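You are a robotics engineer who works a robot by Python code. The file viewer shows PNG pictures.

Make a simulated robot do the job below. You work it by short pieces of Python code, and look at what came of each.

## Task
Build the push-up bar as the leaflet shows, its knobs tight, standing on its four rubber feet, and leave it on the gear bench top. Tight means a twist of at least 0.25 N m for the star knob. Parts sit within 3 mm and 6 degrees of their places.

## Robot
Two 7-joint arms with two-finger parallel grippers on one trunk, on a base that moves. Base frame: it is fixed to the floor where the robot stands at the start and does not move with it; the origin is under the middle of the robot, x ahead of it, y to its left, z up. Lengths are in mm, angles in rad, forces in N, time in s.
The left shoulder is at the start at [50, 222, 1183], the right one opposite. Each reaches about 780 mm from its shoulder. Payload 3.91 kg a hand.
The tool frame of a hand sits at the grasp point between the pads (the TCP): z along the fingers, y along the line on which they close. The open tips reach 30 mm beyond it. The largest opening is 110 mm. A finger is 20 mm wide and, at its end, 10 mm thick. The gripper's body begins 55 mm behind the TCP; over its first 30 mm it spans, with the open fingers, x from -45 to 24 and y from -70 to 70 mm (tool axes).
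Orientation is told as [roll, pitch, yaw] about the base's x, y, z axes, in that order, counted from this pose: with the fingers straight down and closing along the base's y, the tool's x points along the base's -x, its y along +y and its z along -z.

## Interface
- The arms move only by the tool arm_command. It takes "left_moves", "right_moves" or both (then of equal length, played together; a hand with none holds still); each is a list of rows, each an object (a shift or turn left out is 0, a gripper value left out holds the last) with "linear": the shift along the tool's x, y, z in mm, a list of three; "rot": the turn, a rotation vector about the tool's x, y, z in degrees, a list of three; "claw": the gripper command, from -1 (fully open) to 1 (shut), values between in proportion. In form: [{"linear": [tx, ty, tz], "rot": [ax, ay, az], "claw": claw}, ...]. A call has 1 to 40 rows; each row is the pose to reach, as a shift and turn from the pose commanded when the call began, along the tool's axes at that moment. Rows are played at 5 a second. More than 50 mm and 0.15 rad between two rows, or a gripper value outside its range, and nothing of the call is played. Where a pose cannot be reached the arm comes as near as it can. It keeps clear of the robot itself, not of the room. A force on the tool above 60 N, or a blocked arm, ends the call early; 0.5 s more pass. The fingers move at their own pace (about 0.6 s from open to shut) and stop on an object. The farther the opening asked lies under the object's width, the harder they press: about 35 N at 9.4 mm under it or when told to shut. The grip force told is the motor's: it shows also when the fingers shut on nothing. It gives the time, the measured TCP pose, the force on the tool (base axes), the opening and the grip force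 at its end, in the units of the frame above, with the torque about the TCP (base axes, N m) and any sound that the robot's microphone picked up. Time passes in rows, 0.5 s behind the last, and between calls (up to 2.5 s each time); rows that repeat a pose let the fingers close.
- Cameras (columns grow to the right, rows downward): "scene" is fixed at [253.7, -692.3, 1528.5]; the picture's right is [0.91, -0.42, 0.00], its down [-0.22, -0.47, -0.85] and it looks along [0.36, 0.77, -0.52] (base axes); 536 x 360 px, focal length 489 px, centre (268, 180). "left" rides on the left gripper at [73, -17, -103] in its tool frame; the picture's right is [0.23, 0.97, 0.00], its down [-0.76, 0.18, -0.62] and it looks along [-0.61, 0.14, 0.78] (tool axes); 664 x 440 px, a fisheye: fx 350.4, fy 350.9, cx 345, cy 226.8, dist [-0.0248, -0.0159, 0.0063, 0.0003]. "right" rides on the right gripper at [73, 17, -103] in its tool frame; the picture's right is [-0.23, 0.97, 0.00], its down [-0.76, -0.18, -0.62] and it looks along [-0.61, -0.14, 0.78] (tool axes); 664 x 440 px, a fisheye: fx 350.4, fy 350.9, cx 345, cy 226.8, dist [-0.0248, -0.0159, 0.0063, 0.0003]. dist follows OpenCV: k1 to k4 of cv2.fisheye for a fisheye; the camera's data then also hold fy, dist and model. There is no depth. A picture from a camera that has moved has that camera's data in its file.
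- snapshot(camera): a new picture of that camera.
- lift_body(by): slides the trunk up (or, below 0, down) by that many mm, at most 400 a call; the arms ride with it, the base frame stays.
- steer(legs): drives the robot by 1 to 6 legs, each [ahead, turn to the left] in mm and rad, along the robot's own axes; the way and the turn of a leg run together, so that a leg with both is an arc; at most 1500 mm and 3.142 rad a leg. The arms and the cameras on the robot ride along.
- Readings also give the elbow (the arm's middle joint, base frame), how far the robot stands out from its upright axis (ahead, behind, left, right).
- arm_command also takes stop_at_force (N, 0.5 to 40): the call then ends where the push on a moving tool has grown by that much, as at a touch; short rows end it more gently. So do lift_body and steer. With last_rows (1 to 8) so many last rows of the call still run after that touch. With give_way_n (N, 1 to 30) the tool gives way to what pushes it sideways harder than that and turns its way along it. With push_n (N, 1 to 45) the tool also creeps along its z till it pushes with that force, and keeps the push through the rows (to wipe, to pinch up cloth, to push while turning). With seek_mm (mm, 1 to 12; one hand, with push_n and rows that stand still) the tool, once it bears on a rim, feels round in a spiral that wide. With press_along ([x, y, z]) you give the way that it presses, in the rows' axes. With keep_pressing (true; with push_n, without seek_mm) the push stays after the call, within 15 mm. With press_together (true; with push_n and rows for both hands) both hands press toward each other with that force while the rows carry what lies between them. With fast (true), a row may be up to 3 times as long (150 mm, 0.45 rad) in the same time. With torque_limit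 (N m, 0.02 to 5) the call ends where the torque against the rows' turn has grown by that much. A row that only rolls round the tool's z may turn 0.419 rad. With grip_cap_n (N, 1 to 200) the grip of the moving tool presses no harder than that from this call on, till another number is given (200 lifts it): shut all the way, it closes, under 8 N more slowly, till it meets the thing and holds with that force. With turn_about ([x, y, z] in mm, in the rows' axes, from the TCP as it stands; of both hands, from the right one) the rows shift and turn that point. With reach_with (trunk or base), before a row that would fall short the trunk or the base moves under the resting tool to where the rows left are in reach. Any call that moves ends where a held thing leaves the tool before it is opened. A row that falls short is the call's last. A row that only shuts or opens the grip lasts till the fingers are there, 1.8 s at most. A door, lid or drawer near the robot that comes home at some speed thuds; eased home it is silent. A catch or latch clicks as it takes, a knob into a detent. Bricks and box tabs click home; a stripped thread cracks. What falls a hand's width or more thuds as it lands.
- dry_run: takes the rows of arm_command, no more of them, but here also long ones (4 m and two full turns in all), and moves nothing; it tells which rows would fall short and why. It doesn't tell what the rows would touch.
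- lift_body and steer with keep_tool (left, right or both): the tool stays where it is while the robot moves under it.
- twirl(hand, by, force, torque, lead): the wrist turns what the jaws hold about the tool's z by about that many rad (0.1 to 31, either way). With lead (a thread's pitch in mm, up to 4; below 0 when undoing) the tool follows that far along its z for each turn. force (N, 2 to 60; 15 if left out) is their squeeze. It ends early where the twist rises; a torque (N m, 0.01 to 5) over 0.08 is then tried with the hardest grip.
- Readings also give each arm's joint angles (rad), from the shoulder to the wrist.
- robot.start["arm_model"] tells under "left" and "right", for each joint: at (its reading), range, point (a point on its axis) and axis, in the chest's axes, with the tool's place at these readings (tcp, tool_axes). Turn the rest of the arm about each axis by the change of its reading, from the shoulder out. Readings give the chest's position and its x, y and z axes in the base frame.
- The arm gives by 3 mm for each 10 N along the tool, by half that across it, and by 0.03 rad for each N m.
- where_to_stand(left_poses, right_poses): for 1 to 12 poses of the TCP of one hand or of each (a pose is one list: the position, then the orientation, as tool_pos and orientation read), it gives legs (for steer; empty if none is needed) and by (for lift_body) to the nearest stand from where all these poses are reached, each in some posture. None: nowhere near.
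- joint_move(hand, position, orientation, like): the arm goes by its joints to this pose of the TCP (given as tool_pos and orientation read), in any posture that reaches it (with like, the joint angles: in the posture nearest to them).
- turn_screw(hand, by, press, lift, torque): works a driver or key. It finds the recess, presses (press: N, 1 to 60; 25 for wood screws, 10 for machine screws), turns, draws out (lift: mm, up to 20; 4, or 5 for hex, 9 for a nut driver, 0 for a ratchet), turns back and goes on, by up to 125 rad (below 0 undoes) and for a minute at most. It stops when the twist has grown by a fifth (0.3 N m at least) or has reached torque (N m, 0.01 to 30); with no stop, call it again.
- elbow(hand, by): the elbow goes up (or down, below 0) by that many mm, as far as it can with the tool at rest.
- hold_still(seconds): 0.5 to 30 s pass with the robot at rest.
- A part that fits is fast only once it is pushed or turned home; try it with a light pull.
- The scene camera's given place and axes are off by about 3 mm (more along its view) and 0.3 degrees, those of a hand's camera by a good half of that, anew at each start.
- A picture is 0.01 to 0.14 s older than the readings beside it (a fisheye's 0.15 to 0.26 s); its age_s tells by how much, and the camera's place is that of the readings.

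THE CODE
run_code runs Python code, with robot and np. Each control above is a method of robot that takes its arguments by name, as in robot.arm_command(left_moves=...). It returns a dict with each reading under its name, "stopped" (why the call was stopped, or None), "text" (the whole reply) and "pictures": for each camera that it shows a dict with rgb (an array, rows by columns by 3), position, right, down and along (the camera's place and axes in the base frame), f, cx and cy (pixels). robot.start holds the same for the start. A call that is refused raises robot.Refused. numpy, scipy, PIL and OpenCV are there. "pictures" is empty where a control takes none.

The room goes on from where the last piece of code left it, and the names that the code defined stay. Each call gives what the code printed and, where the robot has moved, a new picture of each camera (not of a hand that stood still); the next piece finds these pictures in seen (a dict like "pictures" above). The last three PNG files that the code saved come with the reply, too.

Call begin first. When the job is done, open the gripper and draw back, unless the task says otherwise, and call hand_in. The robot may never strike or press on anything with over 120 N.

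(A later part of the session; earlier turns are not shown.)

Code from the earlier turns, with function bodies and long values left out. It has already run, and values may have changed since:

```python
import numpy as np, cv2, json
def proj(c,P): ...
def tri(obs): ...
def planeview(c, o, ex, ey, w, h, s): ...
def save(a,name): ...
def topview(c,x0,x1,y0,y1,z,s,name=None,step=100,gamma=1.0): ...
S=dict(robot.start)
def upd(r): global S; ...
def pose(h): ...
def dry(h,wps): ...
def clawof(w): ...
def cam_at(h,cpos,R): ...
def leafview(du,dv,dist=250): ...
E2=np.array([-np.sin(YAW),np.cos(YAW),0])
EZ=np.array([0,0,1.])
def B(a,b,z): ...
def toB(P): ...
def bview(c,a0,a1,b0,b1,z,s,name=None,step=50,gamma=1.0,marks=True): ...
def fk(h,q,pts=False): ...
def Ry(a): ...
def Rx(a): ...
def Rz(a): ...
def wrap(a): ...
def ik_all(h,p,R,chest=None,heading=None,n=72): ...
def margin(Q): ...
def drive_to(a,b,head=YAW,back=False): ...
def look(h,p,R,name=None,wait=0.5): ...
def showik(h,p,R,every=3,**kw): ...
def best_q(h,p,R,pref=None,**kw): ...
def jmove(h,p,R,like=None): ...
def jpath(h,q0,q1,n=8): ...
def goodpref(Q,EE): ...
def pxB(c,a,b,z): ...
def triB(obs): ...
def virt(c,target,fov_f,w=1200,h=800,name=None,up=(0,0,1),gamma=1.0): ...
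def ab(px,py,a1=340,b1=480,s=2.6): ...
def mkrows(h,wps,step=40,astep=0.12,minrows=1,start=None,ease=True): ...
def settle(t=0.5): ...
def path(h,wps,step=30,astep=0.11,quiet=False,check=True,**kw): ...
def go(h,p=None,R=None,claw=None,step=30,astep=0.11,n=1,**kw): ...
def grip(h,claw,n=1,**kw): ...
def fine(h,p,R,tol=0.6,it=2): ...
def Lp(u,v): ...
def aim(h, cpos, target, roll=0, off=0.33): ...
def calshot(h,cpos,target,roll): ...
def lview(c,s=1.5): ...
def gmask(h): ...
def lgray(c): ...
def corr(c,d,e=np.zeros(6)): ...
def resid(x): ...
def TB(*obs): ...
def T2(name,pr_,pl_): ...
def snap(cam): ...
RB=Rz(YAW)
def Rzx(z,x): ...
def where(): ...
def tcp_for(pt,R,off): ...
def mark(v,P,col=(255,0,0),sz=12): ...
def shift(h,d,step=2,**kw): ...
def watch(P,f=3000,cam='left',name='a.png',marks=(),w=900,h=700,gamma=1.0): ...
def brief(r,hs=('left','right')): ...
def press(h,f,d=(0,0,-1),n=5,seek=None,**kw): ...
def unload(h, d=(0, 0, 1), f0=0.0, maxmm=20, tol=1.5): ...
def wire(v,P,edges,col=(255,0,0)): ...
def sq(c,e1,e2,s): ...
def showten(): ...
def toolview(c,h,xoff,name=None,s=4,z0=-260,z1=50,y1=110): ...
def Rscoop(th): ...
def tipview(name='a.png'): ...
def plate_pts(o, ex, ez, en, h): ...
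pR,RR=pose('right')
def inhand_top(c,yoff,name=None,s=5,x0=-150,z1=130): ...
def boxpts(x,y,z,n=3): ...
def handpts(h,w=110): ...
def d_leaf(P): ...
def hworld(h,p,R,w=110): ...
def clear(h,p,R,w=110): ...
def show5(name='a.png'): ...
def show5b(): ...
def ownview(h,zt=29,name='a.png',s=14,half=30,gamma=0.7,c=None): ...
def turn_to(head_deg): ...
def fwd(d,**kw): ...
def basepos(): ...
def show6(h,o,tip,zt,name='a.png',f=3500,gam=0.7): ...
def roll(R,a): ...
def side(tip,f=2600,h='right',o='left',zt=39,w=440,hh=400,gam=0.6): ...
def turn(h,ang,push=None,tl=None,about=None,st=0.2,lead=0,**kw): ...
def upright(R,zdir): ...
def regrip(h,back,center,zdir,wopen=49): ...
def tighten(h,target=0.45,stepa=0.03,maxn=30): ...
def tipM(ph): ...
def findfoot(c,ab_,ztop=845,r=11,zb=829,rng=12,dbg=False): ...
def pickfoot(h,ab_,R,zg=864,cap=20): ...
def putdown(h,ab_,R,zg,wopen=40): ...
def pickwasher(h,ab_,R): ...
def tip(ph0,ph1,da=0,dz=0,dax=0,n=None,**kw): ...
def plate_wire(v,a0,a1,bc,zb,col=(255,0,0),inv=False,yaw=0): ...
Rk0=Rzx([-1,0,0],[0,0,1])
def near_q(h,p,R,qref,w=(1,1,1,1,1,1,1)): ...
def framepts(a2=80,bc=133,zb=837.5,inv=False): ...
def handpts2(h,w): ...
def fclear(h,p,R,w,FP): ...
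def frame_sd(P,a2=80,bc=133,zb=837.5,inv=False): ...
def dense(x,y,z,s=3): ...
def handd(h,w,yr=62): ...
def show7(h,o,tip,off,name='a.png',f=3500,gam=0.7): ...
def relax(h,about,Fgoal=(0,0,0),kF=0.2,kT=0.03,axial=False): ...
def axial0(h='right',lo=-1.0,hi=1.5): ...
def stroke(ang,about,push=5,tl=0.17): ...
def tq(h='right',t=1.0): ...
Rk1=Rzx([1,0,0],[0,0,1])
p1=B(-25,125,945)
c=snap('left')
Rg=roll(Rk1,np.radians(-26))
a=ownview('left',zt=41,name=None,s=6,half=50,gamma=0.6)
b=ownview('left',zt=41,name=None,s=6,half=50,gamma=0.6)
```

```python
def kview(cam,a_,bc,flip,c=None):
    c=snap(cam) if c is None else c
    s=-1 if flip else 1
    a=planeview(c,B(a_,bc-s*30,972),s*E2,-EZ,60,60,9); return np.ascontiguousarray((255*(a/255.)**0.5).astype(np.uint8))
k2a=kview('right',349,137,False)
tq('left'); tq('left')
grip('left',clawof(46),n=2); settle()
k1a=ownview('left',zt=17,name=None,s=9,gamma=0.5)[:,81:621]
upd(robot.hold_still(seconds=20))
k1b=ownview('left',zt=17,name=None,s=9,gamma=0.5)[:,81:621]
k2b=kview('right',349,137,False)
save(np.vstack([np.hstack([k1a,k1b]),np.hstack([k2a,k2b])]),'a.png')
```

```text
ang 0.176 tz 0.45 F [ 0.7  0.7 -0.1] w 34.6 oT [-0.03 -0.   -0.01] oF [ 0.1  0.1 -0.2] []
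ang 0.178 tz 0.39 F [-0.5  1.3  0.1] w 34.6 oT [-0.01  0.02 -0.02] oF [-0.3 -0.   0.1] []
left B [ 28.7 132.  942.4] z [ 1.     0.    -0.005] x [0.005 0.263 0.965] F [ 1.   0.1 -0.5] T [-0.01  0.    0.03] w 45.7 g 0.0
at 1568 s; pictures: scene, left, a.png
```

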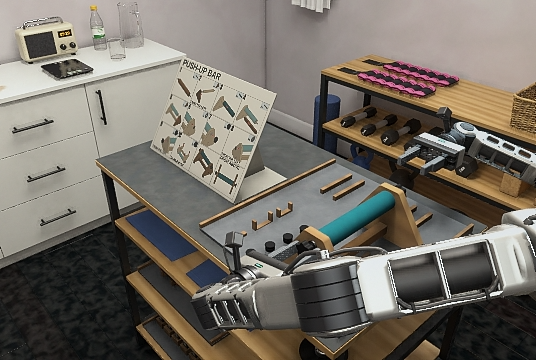

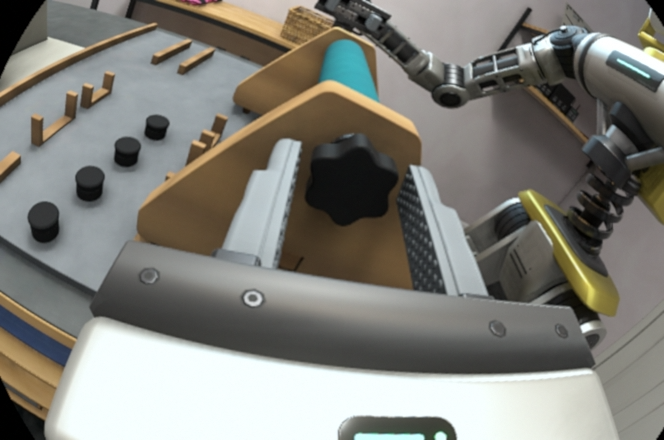

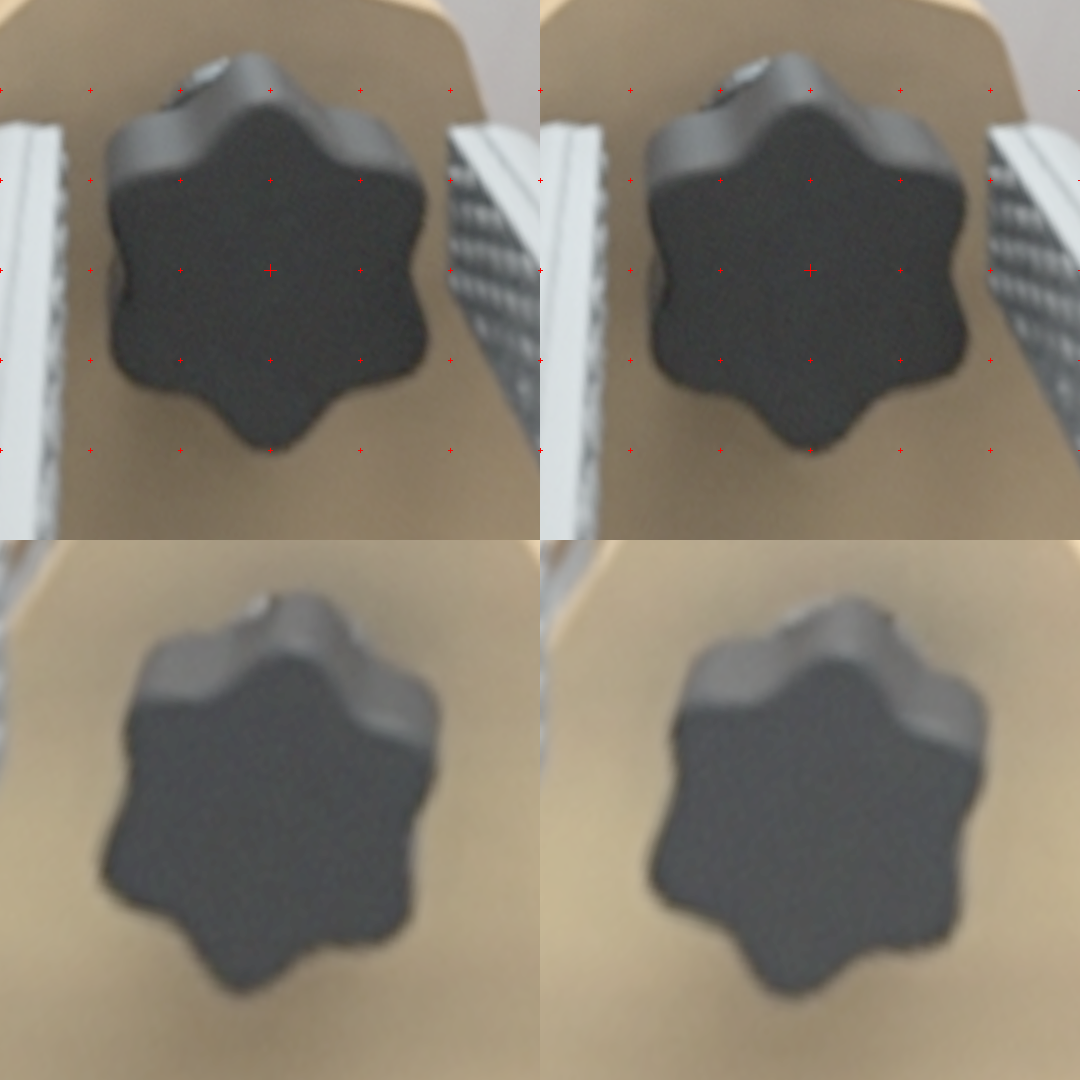

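```python
grip('left',clawof(54),n=2)
shift('left',[-45,0,0],step=5,quiet=True)
def listq(h,p,R,n=18,pref=None):
    Q,EE=ik_all(h,p,R,n=n)
    for q,e in zip(Q,EE):
        m=float(margin(q[None])[0])
        if m>0.1: print('  ',q.round(2),toB(e),round(m,2))
Rs_m=Rzx([0,1,0],[-1,0,0]); Rs_p=Rzx([0,1,0],[1,0,0]); Rs_u=Rzx([0,1,0],[0,0,1])
for nm,p,R in [('up935',B(197.5,127,935),Rs_u),('up1040',B(197.5,127,1040),Rs_u)]:
    print(nm); listq('right',p,R)
Rdm=Rzx([0,0,-1],[-1,0,0]); Rdp=Rzx([0,0,-1],[1,0,0])
for nm,p,R in [('Lm',B(197.5,135,950),Rdm),('Lm hi',B(197.5,135,1080),Rdm)]:
    print(nm); listq('left',p,R)
print(np.round(S['left_joint angles'],2),np.round(S['right_joint angles'],2))
```

```text
left B [ 28.8 132.1 942.4] z [ 1.     0.    -0.005] x [0.005 0.263 0.965] F [ 0.4 -0.1  0. ] T [ 0.03 -0.01  0.02] w 54.0 g 0.0
up935
   [ 1.05 -0.14 -1.94  1.51 -0.43 -1.85 -1.28] [ 464.9   -1.3 1024.6] 0.16
   [ 0.82 -0.08 -1.71  1.51 -0.73 -1.72 -1.48] [482.4 -36.2 973.3] 0.29
   [ 0.59 -0.08 -1.46  1.51 -0.99 -1.53 -1.64] [485.3 -85.2 931.4] 0.32
   [ 0.36 -0.13 -1.23  1.51 -1.23 -1.31 -1.75] [ 473.3 -142.5  904.1] 0.27
   [ 0.14 -0.23 -1.01  1.51 -1.46 -1.08 -1.81] [ 447.8 -201.   894.6] 0.17
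   [ 1.05 -0.14 -1.94  1.51  2.71  1.85  1.86] [ 464.9   -1.3 1024.6] 0.16
   [ 0.82 -0.08 -1.71  1.51  2.41  1.72  1.66] [482.4 -36.2 973.3] 0.29
   [ 0.59 -0.08 -1.46  1.51  2.15  1.53  1.5 ] [485.3 -85.2 931.4] 0.32
   [ 0.36 -0.13 -1.23  1.51  1.91  1.31  1.39] [ 473.3 -142.5  904.1] 0.27
   [ 0.14 -0.23 -1.01  1.51  1.68  1.08  1.33] [ 447.8 -201.   894.6] 0.17
up1040
   [ 1.06 -0.09 -1.64  1.74 -0.53 -1.87 -1.64] [ 477.8    5.3 1030.1] 0.14
   [ 0.79 -0.1  -1.43  1.74 -0.8  -1.7  -1.86] [477.  -39.  971.8] 0.3
   [ 0.54 -0.16 -1.23  1.74 -1.02 -1.49 -2.03] [462.1 -96.9 929.6] 0.24
   [ 0.29 -0.27 -1.06  1.74 -1.22 -1.25 -2.15] [ 434.9 -161.6  908.7] 0.13
   [ 1.06 -0.09 -1.64  1.74  2.61  1.87  1.5 ] [ 477.8    5.3 1030.1] 0.14
   [ 0.79 -0.1  -1.43  1.74  2.34  1.7   1.28] [477.  -39.  971.8] 0.3
   [ 0.54 -0.16 -1.23  1.74  2.12  1.49  1.12] [462.1 -96.9 929.6] 0.24
   [ 0.29 -0.27 -1.06  1.74  1.92  1.25  1.  ] [ 434.9 -161.6  908.7] 0.13
Lm
   [ 1.25  0.5  -1.27  1.7   1.31 -1.74 -0.48] [ -45.9  -13.9 1096.1] 0.27
   [ 1.54  0.53 -1.65  1.7   1.53 -1.48 -0.44] [ -53.2   -5.7 1167. ] 0.53
   [ 1.83  0.46 -2.02  1.7   1.77 -1.21 -0.46] [ -36.4   -3.9 1236.7] 0.54
   [ 2.05  0.31 -2.35  1.7   2.04 -0.96 -0.56] [   2.3   -8.7 1296.8] 0.22
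   [ 1.25  0.5  -1.27  1.7  -1.84  1.74  2.66] [ -45.9  -13.9 1096.1] 0.27
   [ 1.54  0.53 -1.65  1.7  -1.61  1.48  2.7 ] [ -53.2   -5.7 1167. ] 0.3
   [ 1.83  0.46 -2.02  1.7  -1.37  1.21  2.68] [ -36.4   -3.9 1236.7] 0.32
   [ 2.05  0.31 -2.35  1.7  -1.1   0.96  2.58] [   2.3   -8.7 1296.8] 0.22
Lm hi
   [ 1.82  0.52 -1.59  1.65  1.79 -1.66 -0.47] [ -49.5  -11.6 1240.9] 0.35
   [ 2.1   0.47 -1.96  1.65  2.03 -1.41 -0.55] [ -36.   -30.7 1307. ] 0.6
   [ 2.33  0.33 -2.3   1.65  2.3  -1.2  -0.71] [  -0.6  -53.2 1363.1] 0.27
   [ 1.82  0.52 -1.59  1.65 -1.35  1.66  2.67] [ -49.5  -11.6 1240.9] 0.33
   [ 2.1   0.47 -1.96  1.65 -1.11  1.41  2.59] [ -36.   -30.7 1307. ] 0.41
   [ 2.33  0.33 -2.3   1.65 -0.84  1.2   2.44] [  -0.6  -53.2 1363.1] 0.27
[ 1.3   0.92 -2.1   0.86 -2.86 -1.72  1.16] [ 0.37  0.54 -0.26  1.56  2.12 -1.31  1.8 ]
at 1571 s; pictures: scene, left
```

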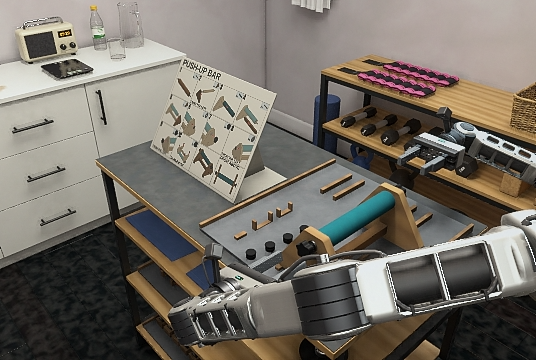

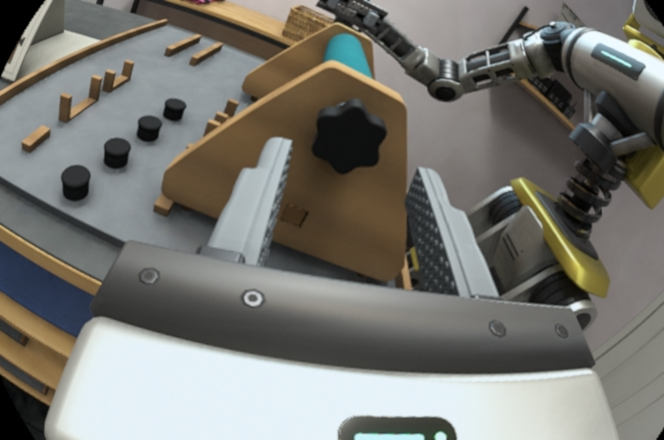

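```python
go('left',B(-40,100,1080),Rzx([1,0,-0.6],[0,0,1]),step=25); print(np.round(S['left_joint angles'],2))
pL=B(150,135,1120)
qL1=near_q('left',pL,Rdp,np.array([1.9,0.5,-1.7,1.65,-1.3,1.6,-0.47])); print(qL1.round(2)); jpath('left',S['left_joint angles'],qL1)
pR=B(215,15,1030)
qR=near_q('right',pR,Rs_p,np.array([0.4,-0.1,-1.2,1.9,2.1,1.5,2.7])); print(qR.round(2)); jpath('right',S['right_joint angles'],qR)
listq('right',pR,Rs_p,n=36)
Rfb=Rzx([0,0,-1],[0,1,0])
for ab_ in [(46,291),(196,275.5)]:
    print(ab_); listq('left',B(*ab_,864),Rfb,n=12)
```

```text
Traceback (most recent call last):
  File "code159", line 1, in <module>
    go('left',B(-40,100,1080),Rzx([1,0,-0.6],[0,0,1]),step=25); print(np.round(S['left_joint angles'],2))
    ~~^^^^^^^^^^^^^^^^^^^^^^^^^^^^^^^^^^^^^^^^^^^^^^^^^^^^^^^^
  File "code24", line 42, in go
    return path(h,[dict(p=p,R=R,claw=claw,n=n)],step,astep,**kw)
  File "code24", line 37, in path
    if 'every row' not in t: raise RuntimeError('DRY '+t)
                             ^^^^^^^^^^^^^^^^^^^^^^^^^^^^
RuntimeError: DRY left hand would fall short: row 4, 5, 6, 7, 8, 9 (row 4: joint 3, 5 at its end (1 is at the shoulder); short by 18.0 mm and 0.07 rad; another posture of the arm reaches the last pose; with reach_with the robot looks for a place from which the rows are in reach)
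at 1571 s; pictures: scene
```

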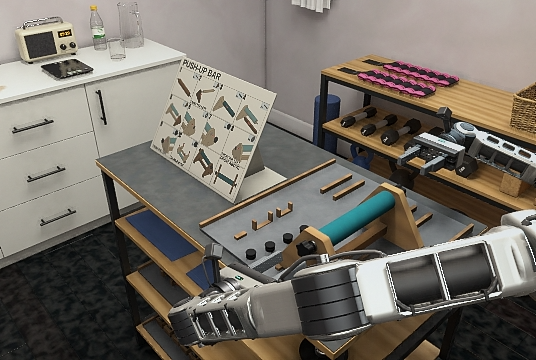

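```python
go('left',B(-30,50,975),Rzx([0.6,0.8,0],[0,0,1]),step=25); print(np.round(S['left_joint angles'],2))
pL=B(120,100,1140)
qL1=near_q('left',pL,Rdp,np.array([1.9,0.5,-1.7,1.65,-1.3,1.6,-0.47])); print(qL1.round(2)); jpath('left',S['left_joint angles'],qL1)
pR=B(215,15,1030)
qR=near_q('right',pR,Rs_p,np.array([0.4,-0.1,-1.2,1.9,2.1,1.5,2.7])); print(qR.round(2)); jpath('right',S['right_joint angles'],qR)
listq('right',pR,Rs_p,n=36)
Rfb=Rzx([0,0,-1],[0,1,0])
for ab_ in [(46,291),(196,275.5)]:
    print(ab_); listq('left',B(*ab_,864),Rfb,n=12)
```

```text
left B [-29.1  51.2 974.6] z [0.6   0.8   0.008] x [-0.005 -0.006  1.   ] F [-0.6  0.9 -0.3] T [-0.02  0.03  0.  ] w 54.0 g 0.1
[ 1.31  1.71 -2.1   2.   -2.31 -0.76  0.28]
[ 2.05  0.75 -1.66  1.77 -1.18  1.74 -0.58]
[-29.7  50.6 972.9] [-205.2 -305.5 1166.3] [0.6  0.8  0.01]
[-23.8 120.2 966. ] [-207.4 -264.1 1158.4] [ 0.52  0.83 -0.18]
[ -8.8 171.7 970.4] [-203.9 -221.9 1159.3] [ 0.46  0.81 -0.36]
[ 15.7 201.4 985.3] [-194.8 -181.1 1168.9] [ 0.41  0.73 -0.55]
[  46.9  207.2 1010.1] [-180.2 -143.8 1186.5] [ 0.36  0.59 -0.72]
[  79.2  189.4 1044.3] [-160.3 -111.9 1211. ] [ 0.3   0.41 -0.86]
[ 105.4  151.4 1087.7] [-135.7  -86.8 1240.9] [ 0.19  0.2  -0.96]
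[ 120.   100.2 1140.1] [-106.6  -69.8 1274.4] [ 0.  0. -1.]
[ 0.33 -0.14 -1.44  1.97  1.88  1.66  2.59]
[425.9 146.1 985.6] [ 679. -132.  937.] [-1.  0. -0.]
[349.2 172.1 983.2] [ 650.2 -130.4  922.2] [-0.97  0.22  0.1 ]
[285.9 182.4 988.3] [ 620.3 -130.6  910.3] [-0.89  0.43  0.18]
[238.5 176.8 999.2] [ 589.8 -132.6  901.3] [-0.75  0.61  0.24]
[ 208.7  156.  1012.9] [ 559.  -136.2  895.3] [-0.58  0.77  0.26]
[ 196.2  121.1 1024.9] [ 528.4 -141.3  892.2] [-0.39  0.89  0.24]
[ 199.3   73.5 1031.5] [ 498.4 -147.7  892.1] [-0.18  0.97  0.15]
[ 214.9   14.9 1030.1] [ 469.2 -155.2  894.8] [ 0.  1. -0.]
   [ 0.47 -0.13 -1.52  1.97 -1.16 -1.8  -0.5 ] [ 471.3 -117.6  910.2] 0.21
   [ 0.33 -0.14 -1.44  1.97 -1.26 -1.66 -0.55] [ 469.3 -155.1  894.8] 0.26
   [ 0.19 -0.17 -1.36  1.97 -1.35 -1.52 -0.59] [ 464.2 -194.3  885.5] 0.24
   [ 0.05 -0.2  -1.29  1.97 -1.44 -1.37 -0.62] [ 456.2 -234.   882.7] 0.2
   [-0.09 -0.24 -1.22  1.97 -1.53 -1.23 -0.63] [ 445.4 -273.   886.4] 0.16
   [-0.23 -0.3  -1.16  1.97 -1.63 -1.08 -0.63] [ 432.4 -310.1  896.4] 0.1
   [ 0.47 -0.13 -1.52  1.97  1.98  1.8   2.64] [ 471.3 -117.6  910.2] 0.21
   [ 0.33 -0.14 -1.44  1.97  1.88  1.66  2.59] [ 469.3 -155.1  894.8] 0.26
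   [ 0.19 -0.17 -1.36  1.97  1.79  1.52  2.55] [ 464.2 -194.3  885.5] 0.24
   [ 0.05 -0.2  -1.29  1.97  1.7   1.37  2.52] [ 456.2 -234.   882.7] 0.2
   [-0.09 -0.24 -1.22  1.97  1.61  1.23  2.51] [ 445.4 -273.   886.4] 0.16
   [-0.23 -0.3  -1.16  1.97  1.51  1.08  2.51] [ 432.4 -310.1  896.4] 0.1
(46, 291)
   [ 1.51 -0.21  2.08  0.58 -1.99 -1.24  2.79] [ 124.6   27.3 1141.2] 0.19
   [ 1.36 -0.25  1.55  0.58 -1.48 -1.38  2.76] [ 132.9   21.2 1109.1] 0.15
   [ 1.22 -0.21  1.01  0.58 -0.99 -1.53  2.81] [ 123.7   13.9 1077.5] 0.19
   [ 1.12  0.18 -0.52  0.58 -2.6   1.62  0.07] [  34.7    2.5 1056.9] 0.26
   [ 1.22  0.29 -1.05  0.58 -2.1   1.51  0.18] [  11.3    5.7 1080.9] 0.49
   [ 1.37  0.33 -1.6   0.58 -1.6   1.37  0.22] [   3.1   11.7 1113. ] 0.55
   [ 1.52  0.28 -2.14  0.58 -1.09  1.22  0.19] [  12.3   19.  1144.6] 0.42
   [ 1.51 -0.21  2.08  0.58  1.15  1.24 -0.36] [ 124.6   27.3 1141.2] 0.19
   [ 1.36 -0.25  1.55  0.58  1.66  1.38 -0.38] [ 132.9   21.2 1109.1] 0.15
   [ 1.22 -0.21  1.01  0.58  2.16  1.53 -0.33] [ 123.7   13.9 1077.5] 0.2
   [ 1.11 -0.1   0.49  0.58  2.66  1.63 -0.22] [  99.6    7.3 1054.9] 0.2
(196, 275.5)
   [ 1.05 -0.09 -0.44  0.68  0.34 -1.69 -2.83] [ 115.    -1.2 1038.3] 0.17
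   [ 1.16  0.04 -0.94  0.68  0.85 -1.59 -2.69] [  83.     9.9 1061.2] 0.31
   [ 1.32  0.11 -1.45  0.68  1.34 -1.44 -2.61] [  67.4   20.7 1097.5] 0.4
   [ 1.49  0.08 -1.96  0.68  1.83 -1.26 -2.61] [  72.5   28.2 1137.3] 0.39
   [ 1.62 -0.02 -2.46  0.68  2.36 -1.11 -2.7 ] [  96.7   30.5 1170.1] 0.11
   [ 1.16  0.04 -0.94  0.68 -2.3   1.59  0.45] [  83.     9.9 1061.2] 0.42
   [ 1.32  0.11 -1.45  0.68 -1.81  1.44  0.54] [  67.4   20.7 1097.5] 0.51
   [ 1.49  0.08 -1.96  0.68 -1.31  1.26  0.53] [  72.5   28.2 1137.3] 0.48
   [ 1.62 -0.02 -2.46  0.68 -0.78  1.11  0.44] [  96.7   30.5 1170.1] 0.11
at 1573 s; pictures: scene, left
```

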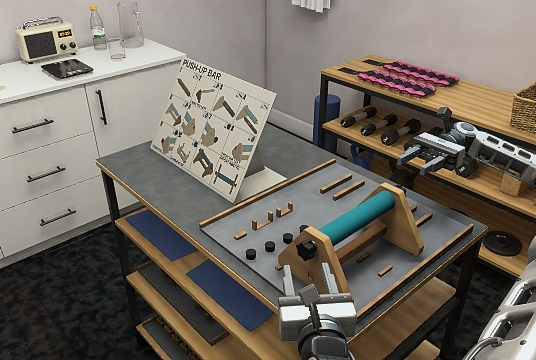

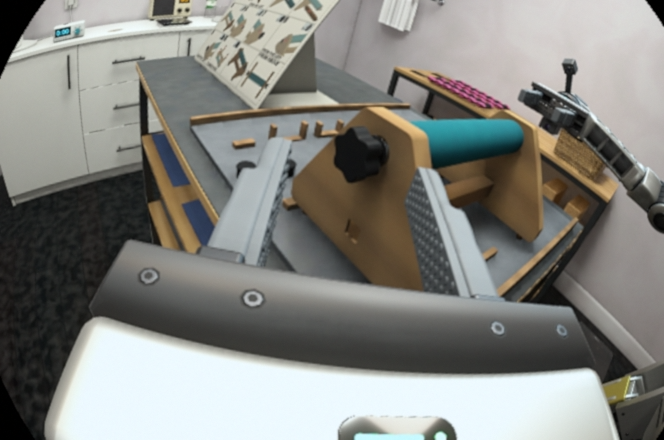

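```python
go('left',B(-30,50,1100),Rzx([0.6,0.8,-0.15],[0,0,1]),step=25,quiet=True); print(np.round(S['left_joint angles'],2))
pL=B(60,120,1170)
qL1=near_q('left',pL,Rdp,np.array([2.0,0.6,-1.7,1.65,-1.3,1.6,-0.47])); print(qL1.round(2)); jpath('left',S['left_joint angles'],qL1,n=6)
go('right',B(440,130,1100),Rk0,step=25,quiet=True); print(np.round(S['right_joint angles'],2))
pR=B(260,25,1100)
qR=near_q('right',pR,Rs_p,np.array([0.4,-0.1,-1.2,1.9,2.1,1.5,2.7])); print(qR.round(2)); jpath('right',S['right_joint angles'],qR,n=6)
```

```text
[ 0.93  2.02 -1.3   2.24 -2.63 -0.48  0.95]
[ 2.09  0.83 -1.67  1.63 -1.2   1.83 -0.78]
[ -32.4   47.5 1099. ] [-183.6 -364.6 1243.4] [ 0.59  0.79 -0.15]
[ -76.7  132.8 1091. ] [-203.9 -316.8 1193.3] [ 0.31  0.93 -0.2 ]
[ -75.4  188.3 1074.1] [-208.2 -250.9 1170.3] [ 0.18  0.88 -0.43]
[ -32.6  206.1 1072.8] [-195.8 -181.3 1179.4] [ 0.18  0.69 -0.7 ]
[  21.6  180.5 1103.7] [-167.1 -122.7 1218.3] [ 0.16  0.36 -0.92]
[  60.   120.2 1170.1] [-123.3  -87.4 1278.5] [ 0.  0. -1.]
[ 0.46  0.66 -0.18  1.8   2.18 -1.25  2.12]
[ 0.4  -0.13 -1.34  2.22  1.96  1.7   2.33]
[ 439.2  128.  1098.4] [ 708.8 -118.8  970.1] [-1.    0.01 -0.  ]
[ 347.4  158.5 1114.4] [ 664.9 -112.5  943. ] [-0.92  0.26  0.29]
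[ 286.7  162.6 1132.2] [ 617.5 -111.2  922.5] [-0.72  0.51  0.47]
[ 256.7  141.3 1140.1] [ 568.3 -114.8  909.3] [-0.45  0.75  0.48]
[ 250.7   95.5 1129.6] [ 518.9 -122.8  903.5] [-0.19  0.93  0.32]
[ 259.9   24.9 1100. ] [ 470.8 -134.4  905.2] [ 0.  1. -0.]
at 1577 s; pictures: scene, right, left
```

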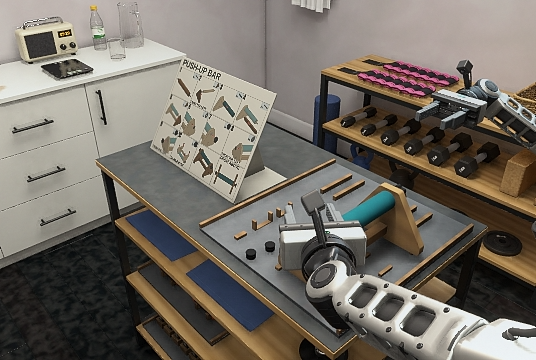

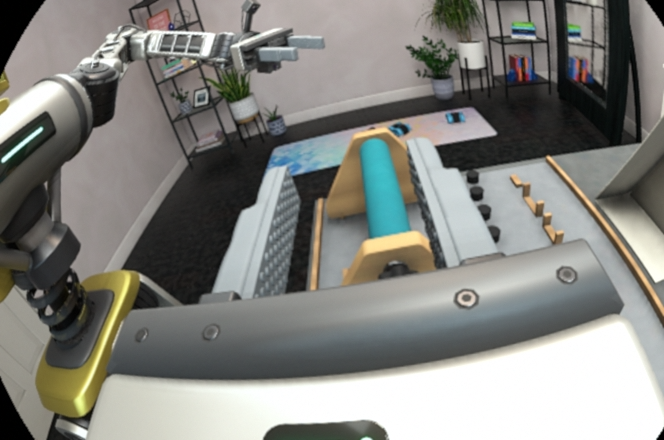

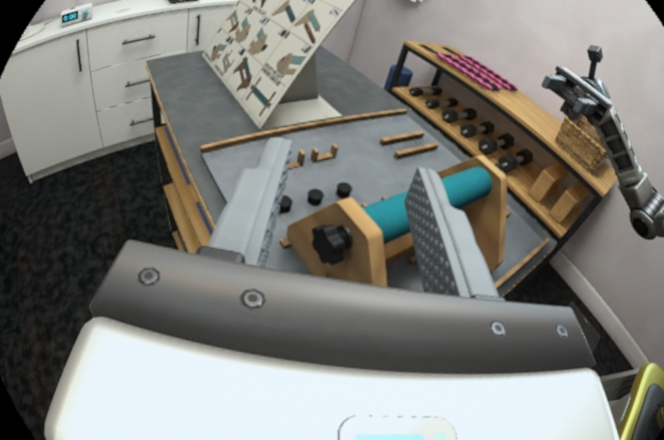

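```python
jmove('right',pR,Rs_p,like=qR)
go('right',B(205,5,1010),Rs_p,step=25,claw=clawof(44)); print(np.round(S['right_joint angles'],2),toB(S['right_elbow']))
jmove('left',pL,Rdp,like=qL1)
go('left',B(197.5,135,1110),Rdp,step=25,claw=clawof(64),quiet=True); clear('left',B(197.5,135,1030),Rdp,64)
go('left',B(197.5,135,1025),Rdp,step=20); settle(); print(np.round(S['left_joint angles'],2))
c=snap('left'); bview(c,60,340,60,210,942,4,name='a.png',step=20)
```

```text
Traceback (most recent call last):
  File "code162", line 1, in <module>
    jmove('right',pR,Rs_p,like=qR)
    ~~~~~^^^^^^^^^^^^^^^^^^^^^^^^^
  File "code13", line 11, in jmove
    r=upd(robot.joint_move(hand=h,position=[float(x) for x in p],orientation=[float(x) for x in o_of(R)],**kw))
          ~~~~~~~~~~~~~~~~^^^^^^^^^^^^^^^^^^^^^^^^^^^^^^^^^^^^^^^^^^^^^^^^^^^^^^^^^^^^^^^^^^^^^^^^^^^^^^^^^^^^
Refused: it found no way there; nothing moved
at 1577 s; pictures: scene
```

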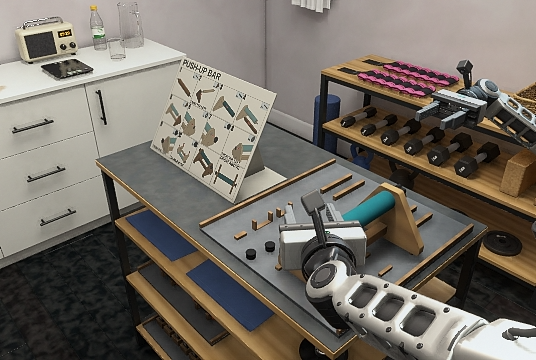

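```python
ok=False
for pR,RR,qr in [(B(290,90,1090),Rs_u,[0.4,-0.1,-1.2,1.9,2.1,1.4,1.0]),(B(330,120,1090),Rs_u,[0.4,0,-1.0,1.9,2.1,1.2,1.0])]:
    qR=near_q('right',pR,RR,np.array(qr)); print(qR.round(2)); jpath('right',S['right_joint angles'],qR,n=5)
    try:
        jmove('right',pR,RR,like=qR); ok=True; break
    except robot.Refused as e: print('refused',e)
if ok:
    dry('right',[dict(p=B(205,10,1030),R=Rs_u)])
    dry('right',[dict(p=B(205,10,1030),R=Rs_u),dict(R=Rs_p)])
    dry('right',[dict(p=B(205,10,1030),R=Rs_u),dict(R=Rs_m)])
    dry('right',[dict(p=B(197,127,1030),R=Rs_u),dict(R=Rs_p)])
    dry('right',[dict(p=B(197,127,1030),R=Rs_u),dict(R=Rs_m),dict(p=B(192,137,931))])
```

```text
[ 0.41 -0.   -1.13  2.21  2.13  1.53  0.81]
[ 439.2  128.  1098.4] [ 708.8 -118.8  970.1] [-1.    0.01 -0.  ]
[ 350.3  166.1 1130. ] [ 662.7 -112.   942. ] [-0.88  0.32  0.35]
[ 305.   176.2 1147.7] [ 612.9 -110.7  921.3] [-0.59  0.63  0.5 ]
[ 290.2  153.5 1133.7] [ 561.2 -114.7  908.5] [-0.25  0.89  0.37]
[ 289.9   89.9 1090. ] [ 509.4 -123.3  904. ] [ 0.  1. -0.]
right B [ 288.5   91.2 1090. ] z [-0.004  1.    -0.   ] x [0. 0. 1.] F [-0.5  0.1  0.3] T [-0.01  0.   -0.02] w 49.6 g 0.0
[ 0.83  0.12 -1.39  2.21  2.39  1.88  1.09] elbow [543.4 -25.6 971.5]
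every row is in reach
every row is in reach
every row is in reach
every row is in reach
every row is in reach
at 1582 s; pictures: scene, right
```

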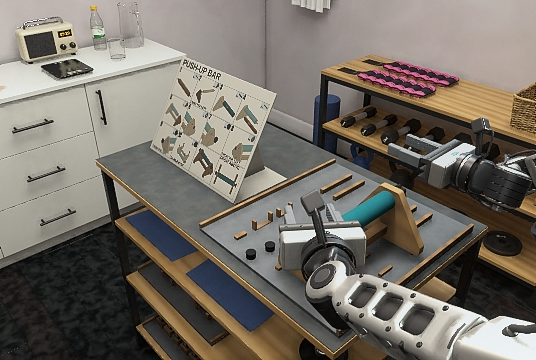

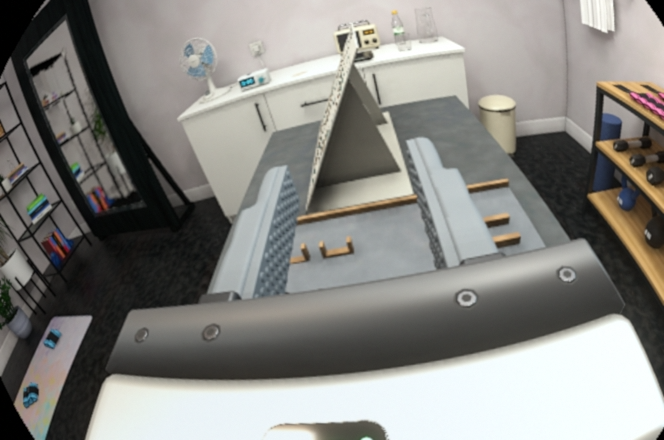

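```python
go('right',B(205,10,1030),Rs_u,step=25,claw=clawof(44),quiet=True); print(np.round(S['right_joint angles'],2),toB(S['right_elbow']))
go('right',B(200,10,1030),Rs_p,step=25,astep=0.14); print(np.round(S['right_joint angles'],2),toB(S['right_elbow']))
jmove('left',pL,Rdp,like=qL1)
go('left',B(197.5,140,1110),Rdp,step=25,claw=clawof(64),quiet=True); clear('left',B(197.5,135,1025),Rdp,64)
go('left',B(197.5,135,1025),Rdp,step=20); settle(); print(np.round(S['left_joint angles'],2))
c=snap('left'); bview(c,60,340,60,210,942,4,name='a.png',step=20)
```

```text
[ 0.48 -0.16 -1.55  1.94  1.98  1.82  1.08] [ 464.2 -115.8  914.5]
right B [ 200.6   11.2 1029.6] z [0.007 1.    0.003] x [ 1.    -0.007 -0.001] F [0.5 0.2 0.2] T [0.   0.01 0.02] w 43.7 g 0.1
[ 0.48 -0.18 -1.54  1.91  1.97  1.81  2.66] [ 459.6 -119.1  914. ]
left B [  60.5  120.1 1171.6] z [ 0.002 -0.001 -1.   ] x [1.    0.    0.002] F [-0.5 -1.1 -0.5] T [ 0.03  0.   -0.04] w 54.0 g 0.1
[ 2.09  0.83 -1.67  1.62 -1.2   1.84 -0.78] elbow [-120.4  -84.4 1278.8]
clear: leaflet 306 lowest 995 other hand 45
left B [ 196.   133.9 1025.2] z [-0.005  0.004 -1.   ] x [ 1.    -0.002 -0.005] F [0.1 0.2 0.4] T [-0.04  0.02  0.02] w 63.7 g 0.1
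[ 1.83  0.52 -1.78  1.7  -1.36  1.48 -0.46]
at 1596 s; pictures: scene, right, left, a.png
```

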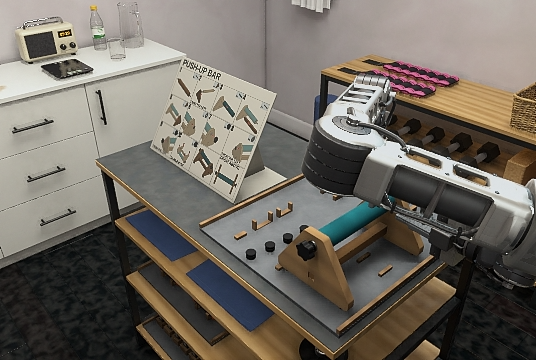

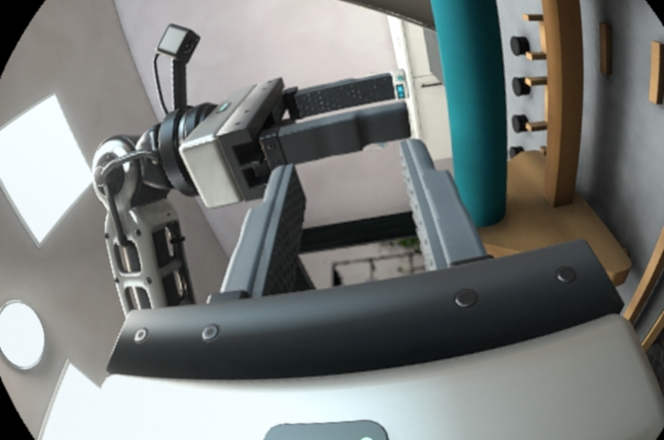

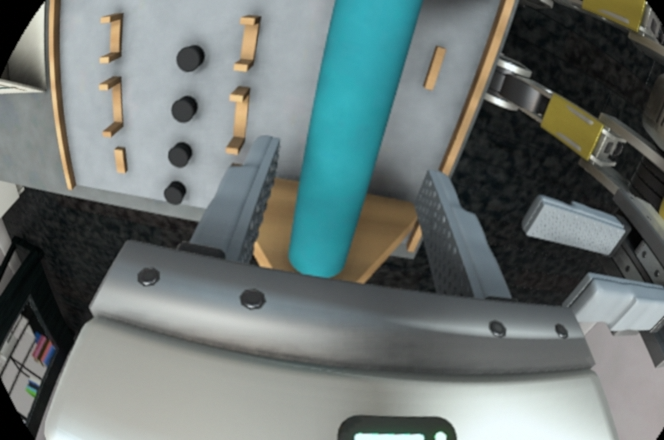

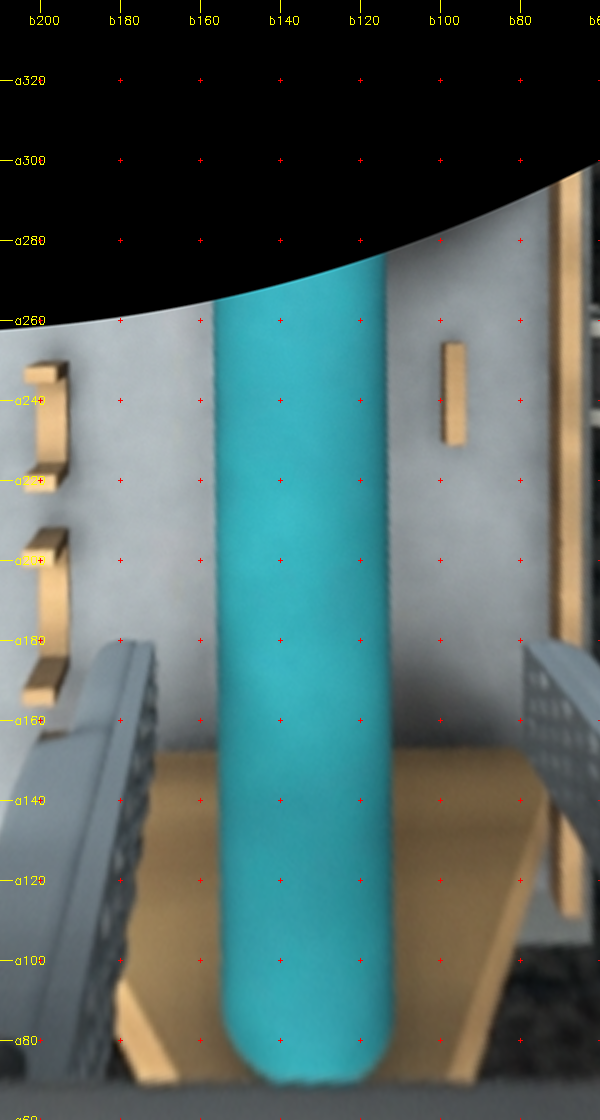

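```python
Rg=roll(Rdp,-0.01); print((RB.T@Rg[:,0]).round(3))
go('left',B(197.5,134.6,985),Rg,step=10,quiet=True); go('left',B(197.5,134.6,950),Rg,step=3,stop_at_force=3); fine('left',B(197.5,134.6,950),Rg,tol=1.2,it=1)
grip('left',clawof(48),n=2); grip('left',1,n=6,grip_cap_n=15); grip('left',1,n=4,grip_cap_n=200)
shift('left',[0,0,20],step=3); brief(settle(),('left',))
go('left',B(197.5,135,1115),Rdp,step=15); brief(settle(1.5),('left',)); print(np.round(S['left_joint angles'],2))
c=snap('right'); v=virt(c,B(180,135,1040),800,1000,700)
plate_wire(v,69.5,87.5,135,837.5+165); P=[B(a,135+x,1030.5+z) for a in (87.5,307.5) for x,z in ((-11,-11),(-11,11),(11,11),(11,-11))]; wire(v,P,[(i,i+4) for i in range(4)]); save(v['rgb'],'a.png')
```

```text
[1.   0.01 0.  ]
left B [198.4 133.6 949.3] z [ 0.002 -0.003 -1.   ] x [1.    0.007 0.002] F [-0.   0.3 -0.8] T [0.02 0.   0.01] w 63.7 g 0.1
left at [197.9 135.9 949.1] err [ 0.4  1.3 -0.9] [-0.     0.004  0.007]
left B [198.  135.8 949.1] z [-0.004  0.001 -1.   ] x [ 1.     0.017 -0.004] F [-0.4 -0.1 -0.1] T [-0.01  0.    0.02] w 47.7 g 0.1
left B [198.  135.7 949. ] z [-0.004  0.001 -1.   ] x [ 1.     0.017 -0.004] F [ 0.  -1.3  0.4] T [-0.05 -0.02 -0.02] w 42.5 g 13.7
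left B [198.  135.7 949. ] z [-0.004  0.001 -1.   ] x [ 1.     0.017 -0.004] F [ 0.2  0.5 -0.6] T [-0.03  0.01 -0.01] w 41.8 g 33.7
left B [198.6 134.6 969.5] z [-0.003 -0.    -1.   ] x [ 1.     0.017 -0.003] F [ 0.6 -0.6 -6.4] T [ 0.01 -0.   -0.03] w 41.8 g 33.2
left B [198.4 134.7 969.2] z [-0.004  0.001 -1.   ] x [ 1.     0.017 -0.004] F [-1.   0.8 -7.4] T [-0.02 -0.    0.01] w 41.8 g 33.9
left B [ 197.3  135.4 1114.9] z [-0.003  0.002 -1.   ] x [ 1.    -0.002 -0.003] F [ 0.3 -0.5 -6. ] T [-0.03 -0.05 -0.03] w 41.8 g 34.0
left B [ 197.5  135.5 1114.7] z [-0.003  0.002 -1.   ] x [ 1.    -0.002 -0.003] F [ 0.7 -0.3 -7.3] T [ 0.02  0.   -0.01] w 41.8 g 33.5
[ 1.97  0.5  -1.68  1.61 -1.22  1.65 -0.51]
at 1612 s; pictures: scene, left, a.png
```

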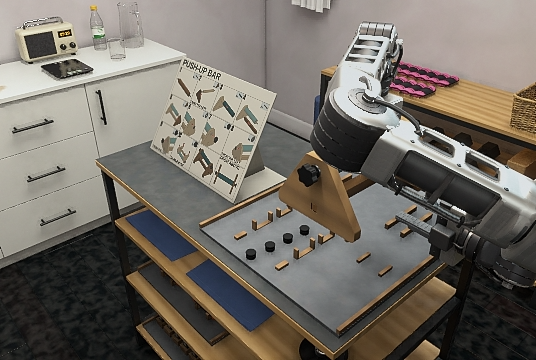

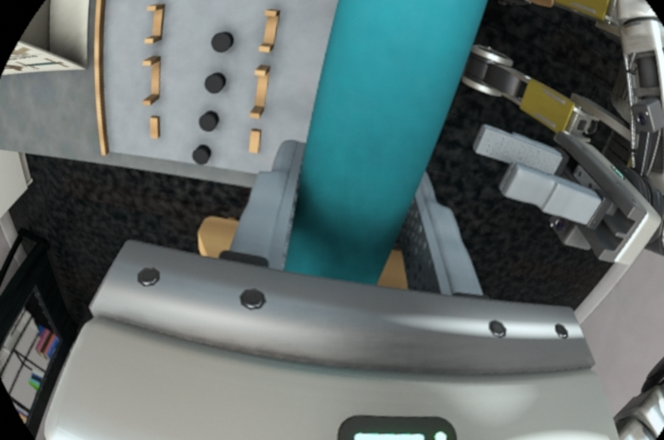

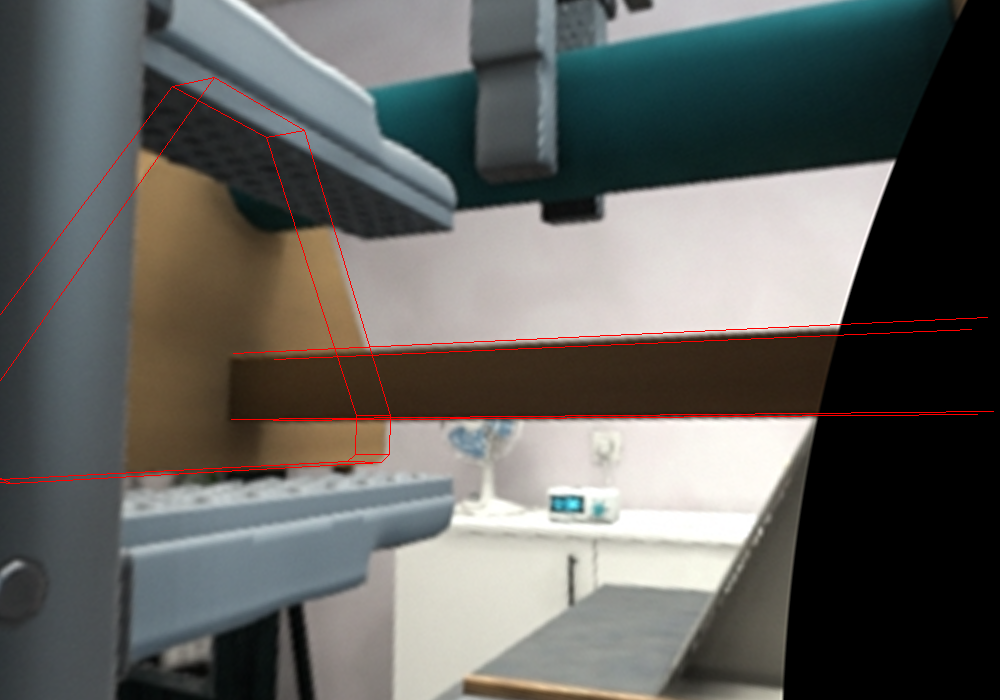

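```python
go('right',B(195,90,1029.5),Rs_p,step=10,quiet=True,stop_at_force=3)
go('right',B(195,129,1029.5),Rs_p,step=4,stop_at_force=3); fine('right',B(195,129,1029.5),Rs_p,tol=1.0)
print(np.round(S['right_joint angles'],2))
c=snap('right'); v=virt(c,B(197,135,1030),1000,900,700); P=[B(a,135+x,1029.5+z) for a in (87.5,307.5) for x,z in ((-11,-11),(-11,11),(11,11),(11,-11))]; wire(v,P,[(i,i+4) for i in range(4)]); save(v['rgb'],'a.png')
grip('right',clawof(30),n=2); grip('right',1,n=6,grip_cap_n=15); grip('right',1,n=4,grip_cap_n=200); brief(settle())
```

```text
right B [ 196.1  129.1 1031.9] z [ 0.001  1.    -0.001] x [ 1.    -0.001  0.003] F [-0.   0.5  0.3] T [-0.02 -0.01 -0.02] w 43.7 g 0.0
right at [ 195.3  129.9 1028.9] err [ 0.3  0.9 -0.6] [ 0.003 -0.003  0.001]
[ 0.58 -0.15 -1.27  1.71  2.15  1.51  2.73]
right B [ 195.1  130.2 1028.5] z [-0.001  1.     0.001] x [1.    0.001 0.004] F [ 0.8 -0.9  0.4] T [ 0.01 -0.01  0.03] w 29.8 g 0.0
right B [ 194.9  130.1 1029.1] z [-0.002  1.     0.002] x [1.    0.002 0.004] F [-0.2  0.5  2.3] T [ 0.03 -0.02  0.01] w 21.9 g 12.6
right B [ 195.4  129.8 1029.2] z [-0.002  1.     0.001] x [1.    0.002 0.006] F [-1.  0.  2.] T [-0.03 -0.06 -0.01] w 21.5 g 34.3
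left B [ 196.6  135.1 1114.7] z [-0.001  0.    -1.   ] x [ 1.    -0.002 -0.001] F [ 0.5  0.5 -9.2] T [-0.01 -0.06 -0.02] w 41.8 g 33.5
right B [ 195.4  129.8 1029.2] z [-0.002  1.     0.001] x [1.    0.002 0.006] F [-0.6 -0.6  2.9] T [-0.01 -0.05  0.05] w 21.5 g 34.1
at 1625 s; pictures: scene, right, a.png
```

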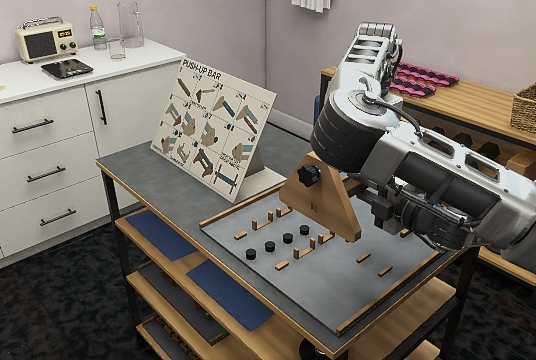

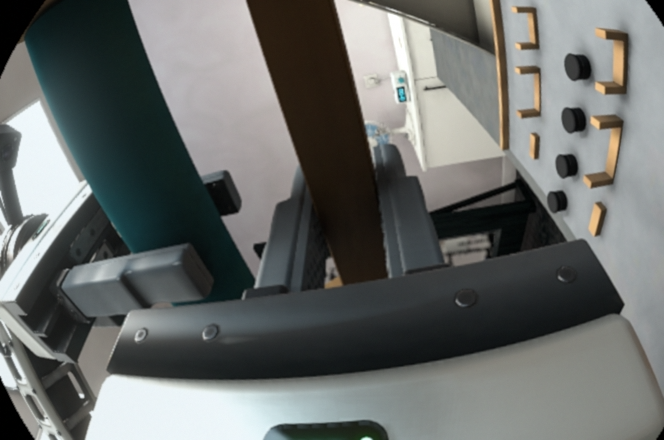

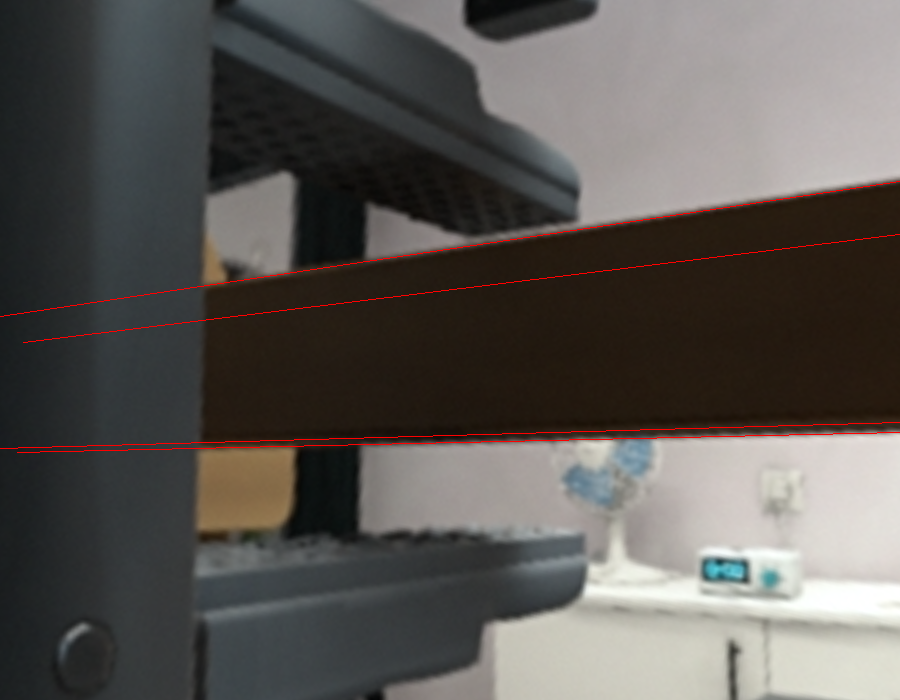

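```python
shift('right',[0,0,2],step=0.7,quiet=True); brief(settle())
grip('left',clawof(48),n=2); grip('left',clawof(64),n=2); brief(settle())
shift('left',[0,0,40],step=5,quiet=True); go('left',B(190,135,1185),Rdp,step=15,quiet=True)
go('left',B(60,135,1195),Rdp,step=25,quiet=True)
go('left',B(-100,150,1130),Rfb,step=25,astep=0.13); print(np.round(S['left_joint angles'],2),toB(S['left_elbow']))
p,R=pose('right')
dry('right',[dict(p=B(195,135,1040),R=Rs_p),dict(R=Rs_u),dict(R=Rs_m),dict(p=B(195,140,931))])
brief(settle(),('right',))
```

```text
left B [ 196.2  135.9 1113.9] z [-0.001  0.001 -1.   ] x [ 1.    -0.002 -0.001] F [ 1.4  0.5 -4. ] T [ 0.01 -0.04  0.  ] w 41.8 g 33.5
right B [ 195.2  128.9 1030.7] z [-0.002  1.     0.001] x [1.    0.002 0.006] F [-0.9  0.1 -2.1] T [-0.01 -0.09  0.01] w 21.5 g 34.0
left B [ 196.8  134.9 1115.3] z [-0.001  0.001 -1.   ] x [ 1.    -0.002 -0.001] F [ 1.  -0.  -0.1] T [-0.02 -0.    0.  ] w 47.7 g 0.0
left B [ 196.8  134.  1113.5] z [-0.001  0.001 -1.   ] x [ 1.    -0.002 -0.001] F [ 0.1 -0.2  0.5] T [0.   0.01 0.  ] w 63.7 g 0.1
left B [ 196.7  134.  1113.6] z [-0.001  0.001 -1.   ] x [ 1.    -0.002 -0.001] F [ 1.  -0.3  1.3] T [-0.02  0.02  0.01] w 63.7 g 0.2
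right B [ 196.5  130.  1030. ] z [-0.002  1.     0.001] x [1.    0.002 0.004] F [-0.6 -0.  -6.3] T [-0.09 -0.01  0.01] w 21.5 g 33.6
left B [ -99.   150.5 1126.4] z [ 0.011 -0.002 -1.   ] x [-0.004  1.    -0.002] F [ 0.2 -0.1 -0.3] T [ 0.02 -0.03  0.03] w 63.7 g 0.0
[ 2.14  1.01 -1.93  1.35 -1.3   1.76  0.28] [-156.4 -125.  1259.3]
every row is in reach
right B [ 196.5  130.1 1030. ] z [-0.002  1.     0.001] x [1.    0.002 0.004] F [ 0.9 -0.1 -7.1] T [-0.01 -0.01  0.01] w 21.5 g 34.2
at 1639 s; pictures: scene, left
```

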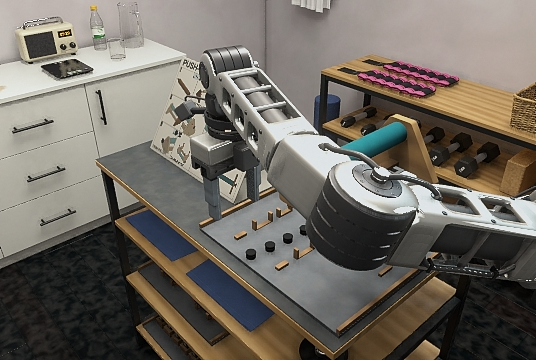

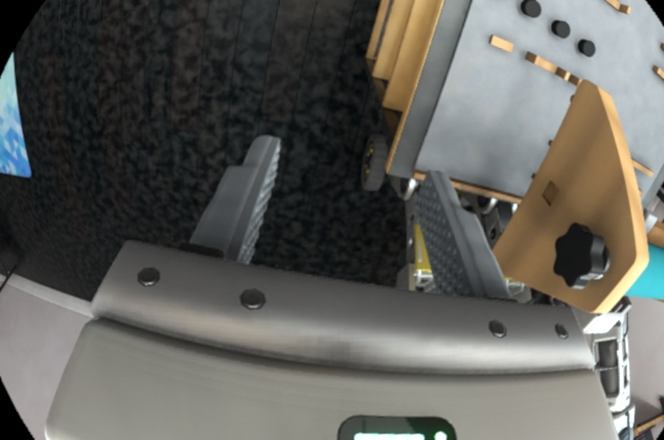

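```python
go('right',B(195,135,1045),Rs_p,step=5,quiet=True)
go('right',B(195,135,1045),Rs_u,astep=0.08); brief(settle(),('right',)); print(np.round(S['right_joint angles'],2),toB(S['right_elbow']))
save(snap('scene')['rgb'],'a.png')
go('right',B(195,135,1045),Rs_m,astep=0.08); brief(settle(),('right',)); print(np.round(S['right_joint angles'],2),toB(S['right_elbow']))
```

```text
right B [ 193.4  134.9 1043.6] z [0.004 1.    0.003] x [ 0.002 -0.003  1.   ] F [ 0.   0.8 -6.1] T [-0.   -0.22  0.  ] w 21.5 g 34.0
right B [ 193.3  134.8 1043.7] z [0.007 1.    0.003] x [ 0.002 -0.003  1.   ] F [-0.3 -0.3 -6. ] T [-0.03 -0.28  0.01] w 21.5 g 34.0
[ 0.8  -0.12 -1.4   1.71  2.34  1.68  1.27] [473.6 -39.6 970.9]
right B [ 197.3  135.1 1046.2] z [-0.004  1.     0.001] x [-1.    -0.004  0.006] F [-0.5  0.6 -6.5] T [-0.04 -0.01  0.03] w 21.5 g 33.4
right B [ 197.2  135.1 1046.3] z [-0.004  1.     0.001] x [-1.    -0.004  0.006] F [-0.1 -0.4 -6. ] T [-0.03 -0.02  0.03] w 21.5 g 33.9
[ 0.8  -0.11 -1.4   1.74  2.36  1.68 -0.31] [473.6 -37.4 970.7]
at 1651 s; pictures: scene, right, a.png
```

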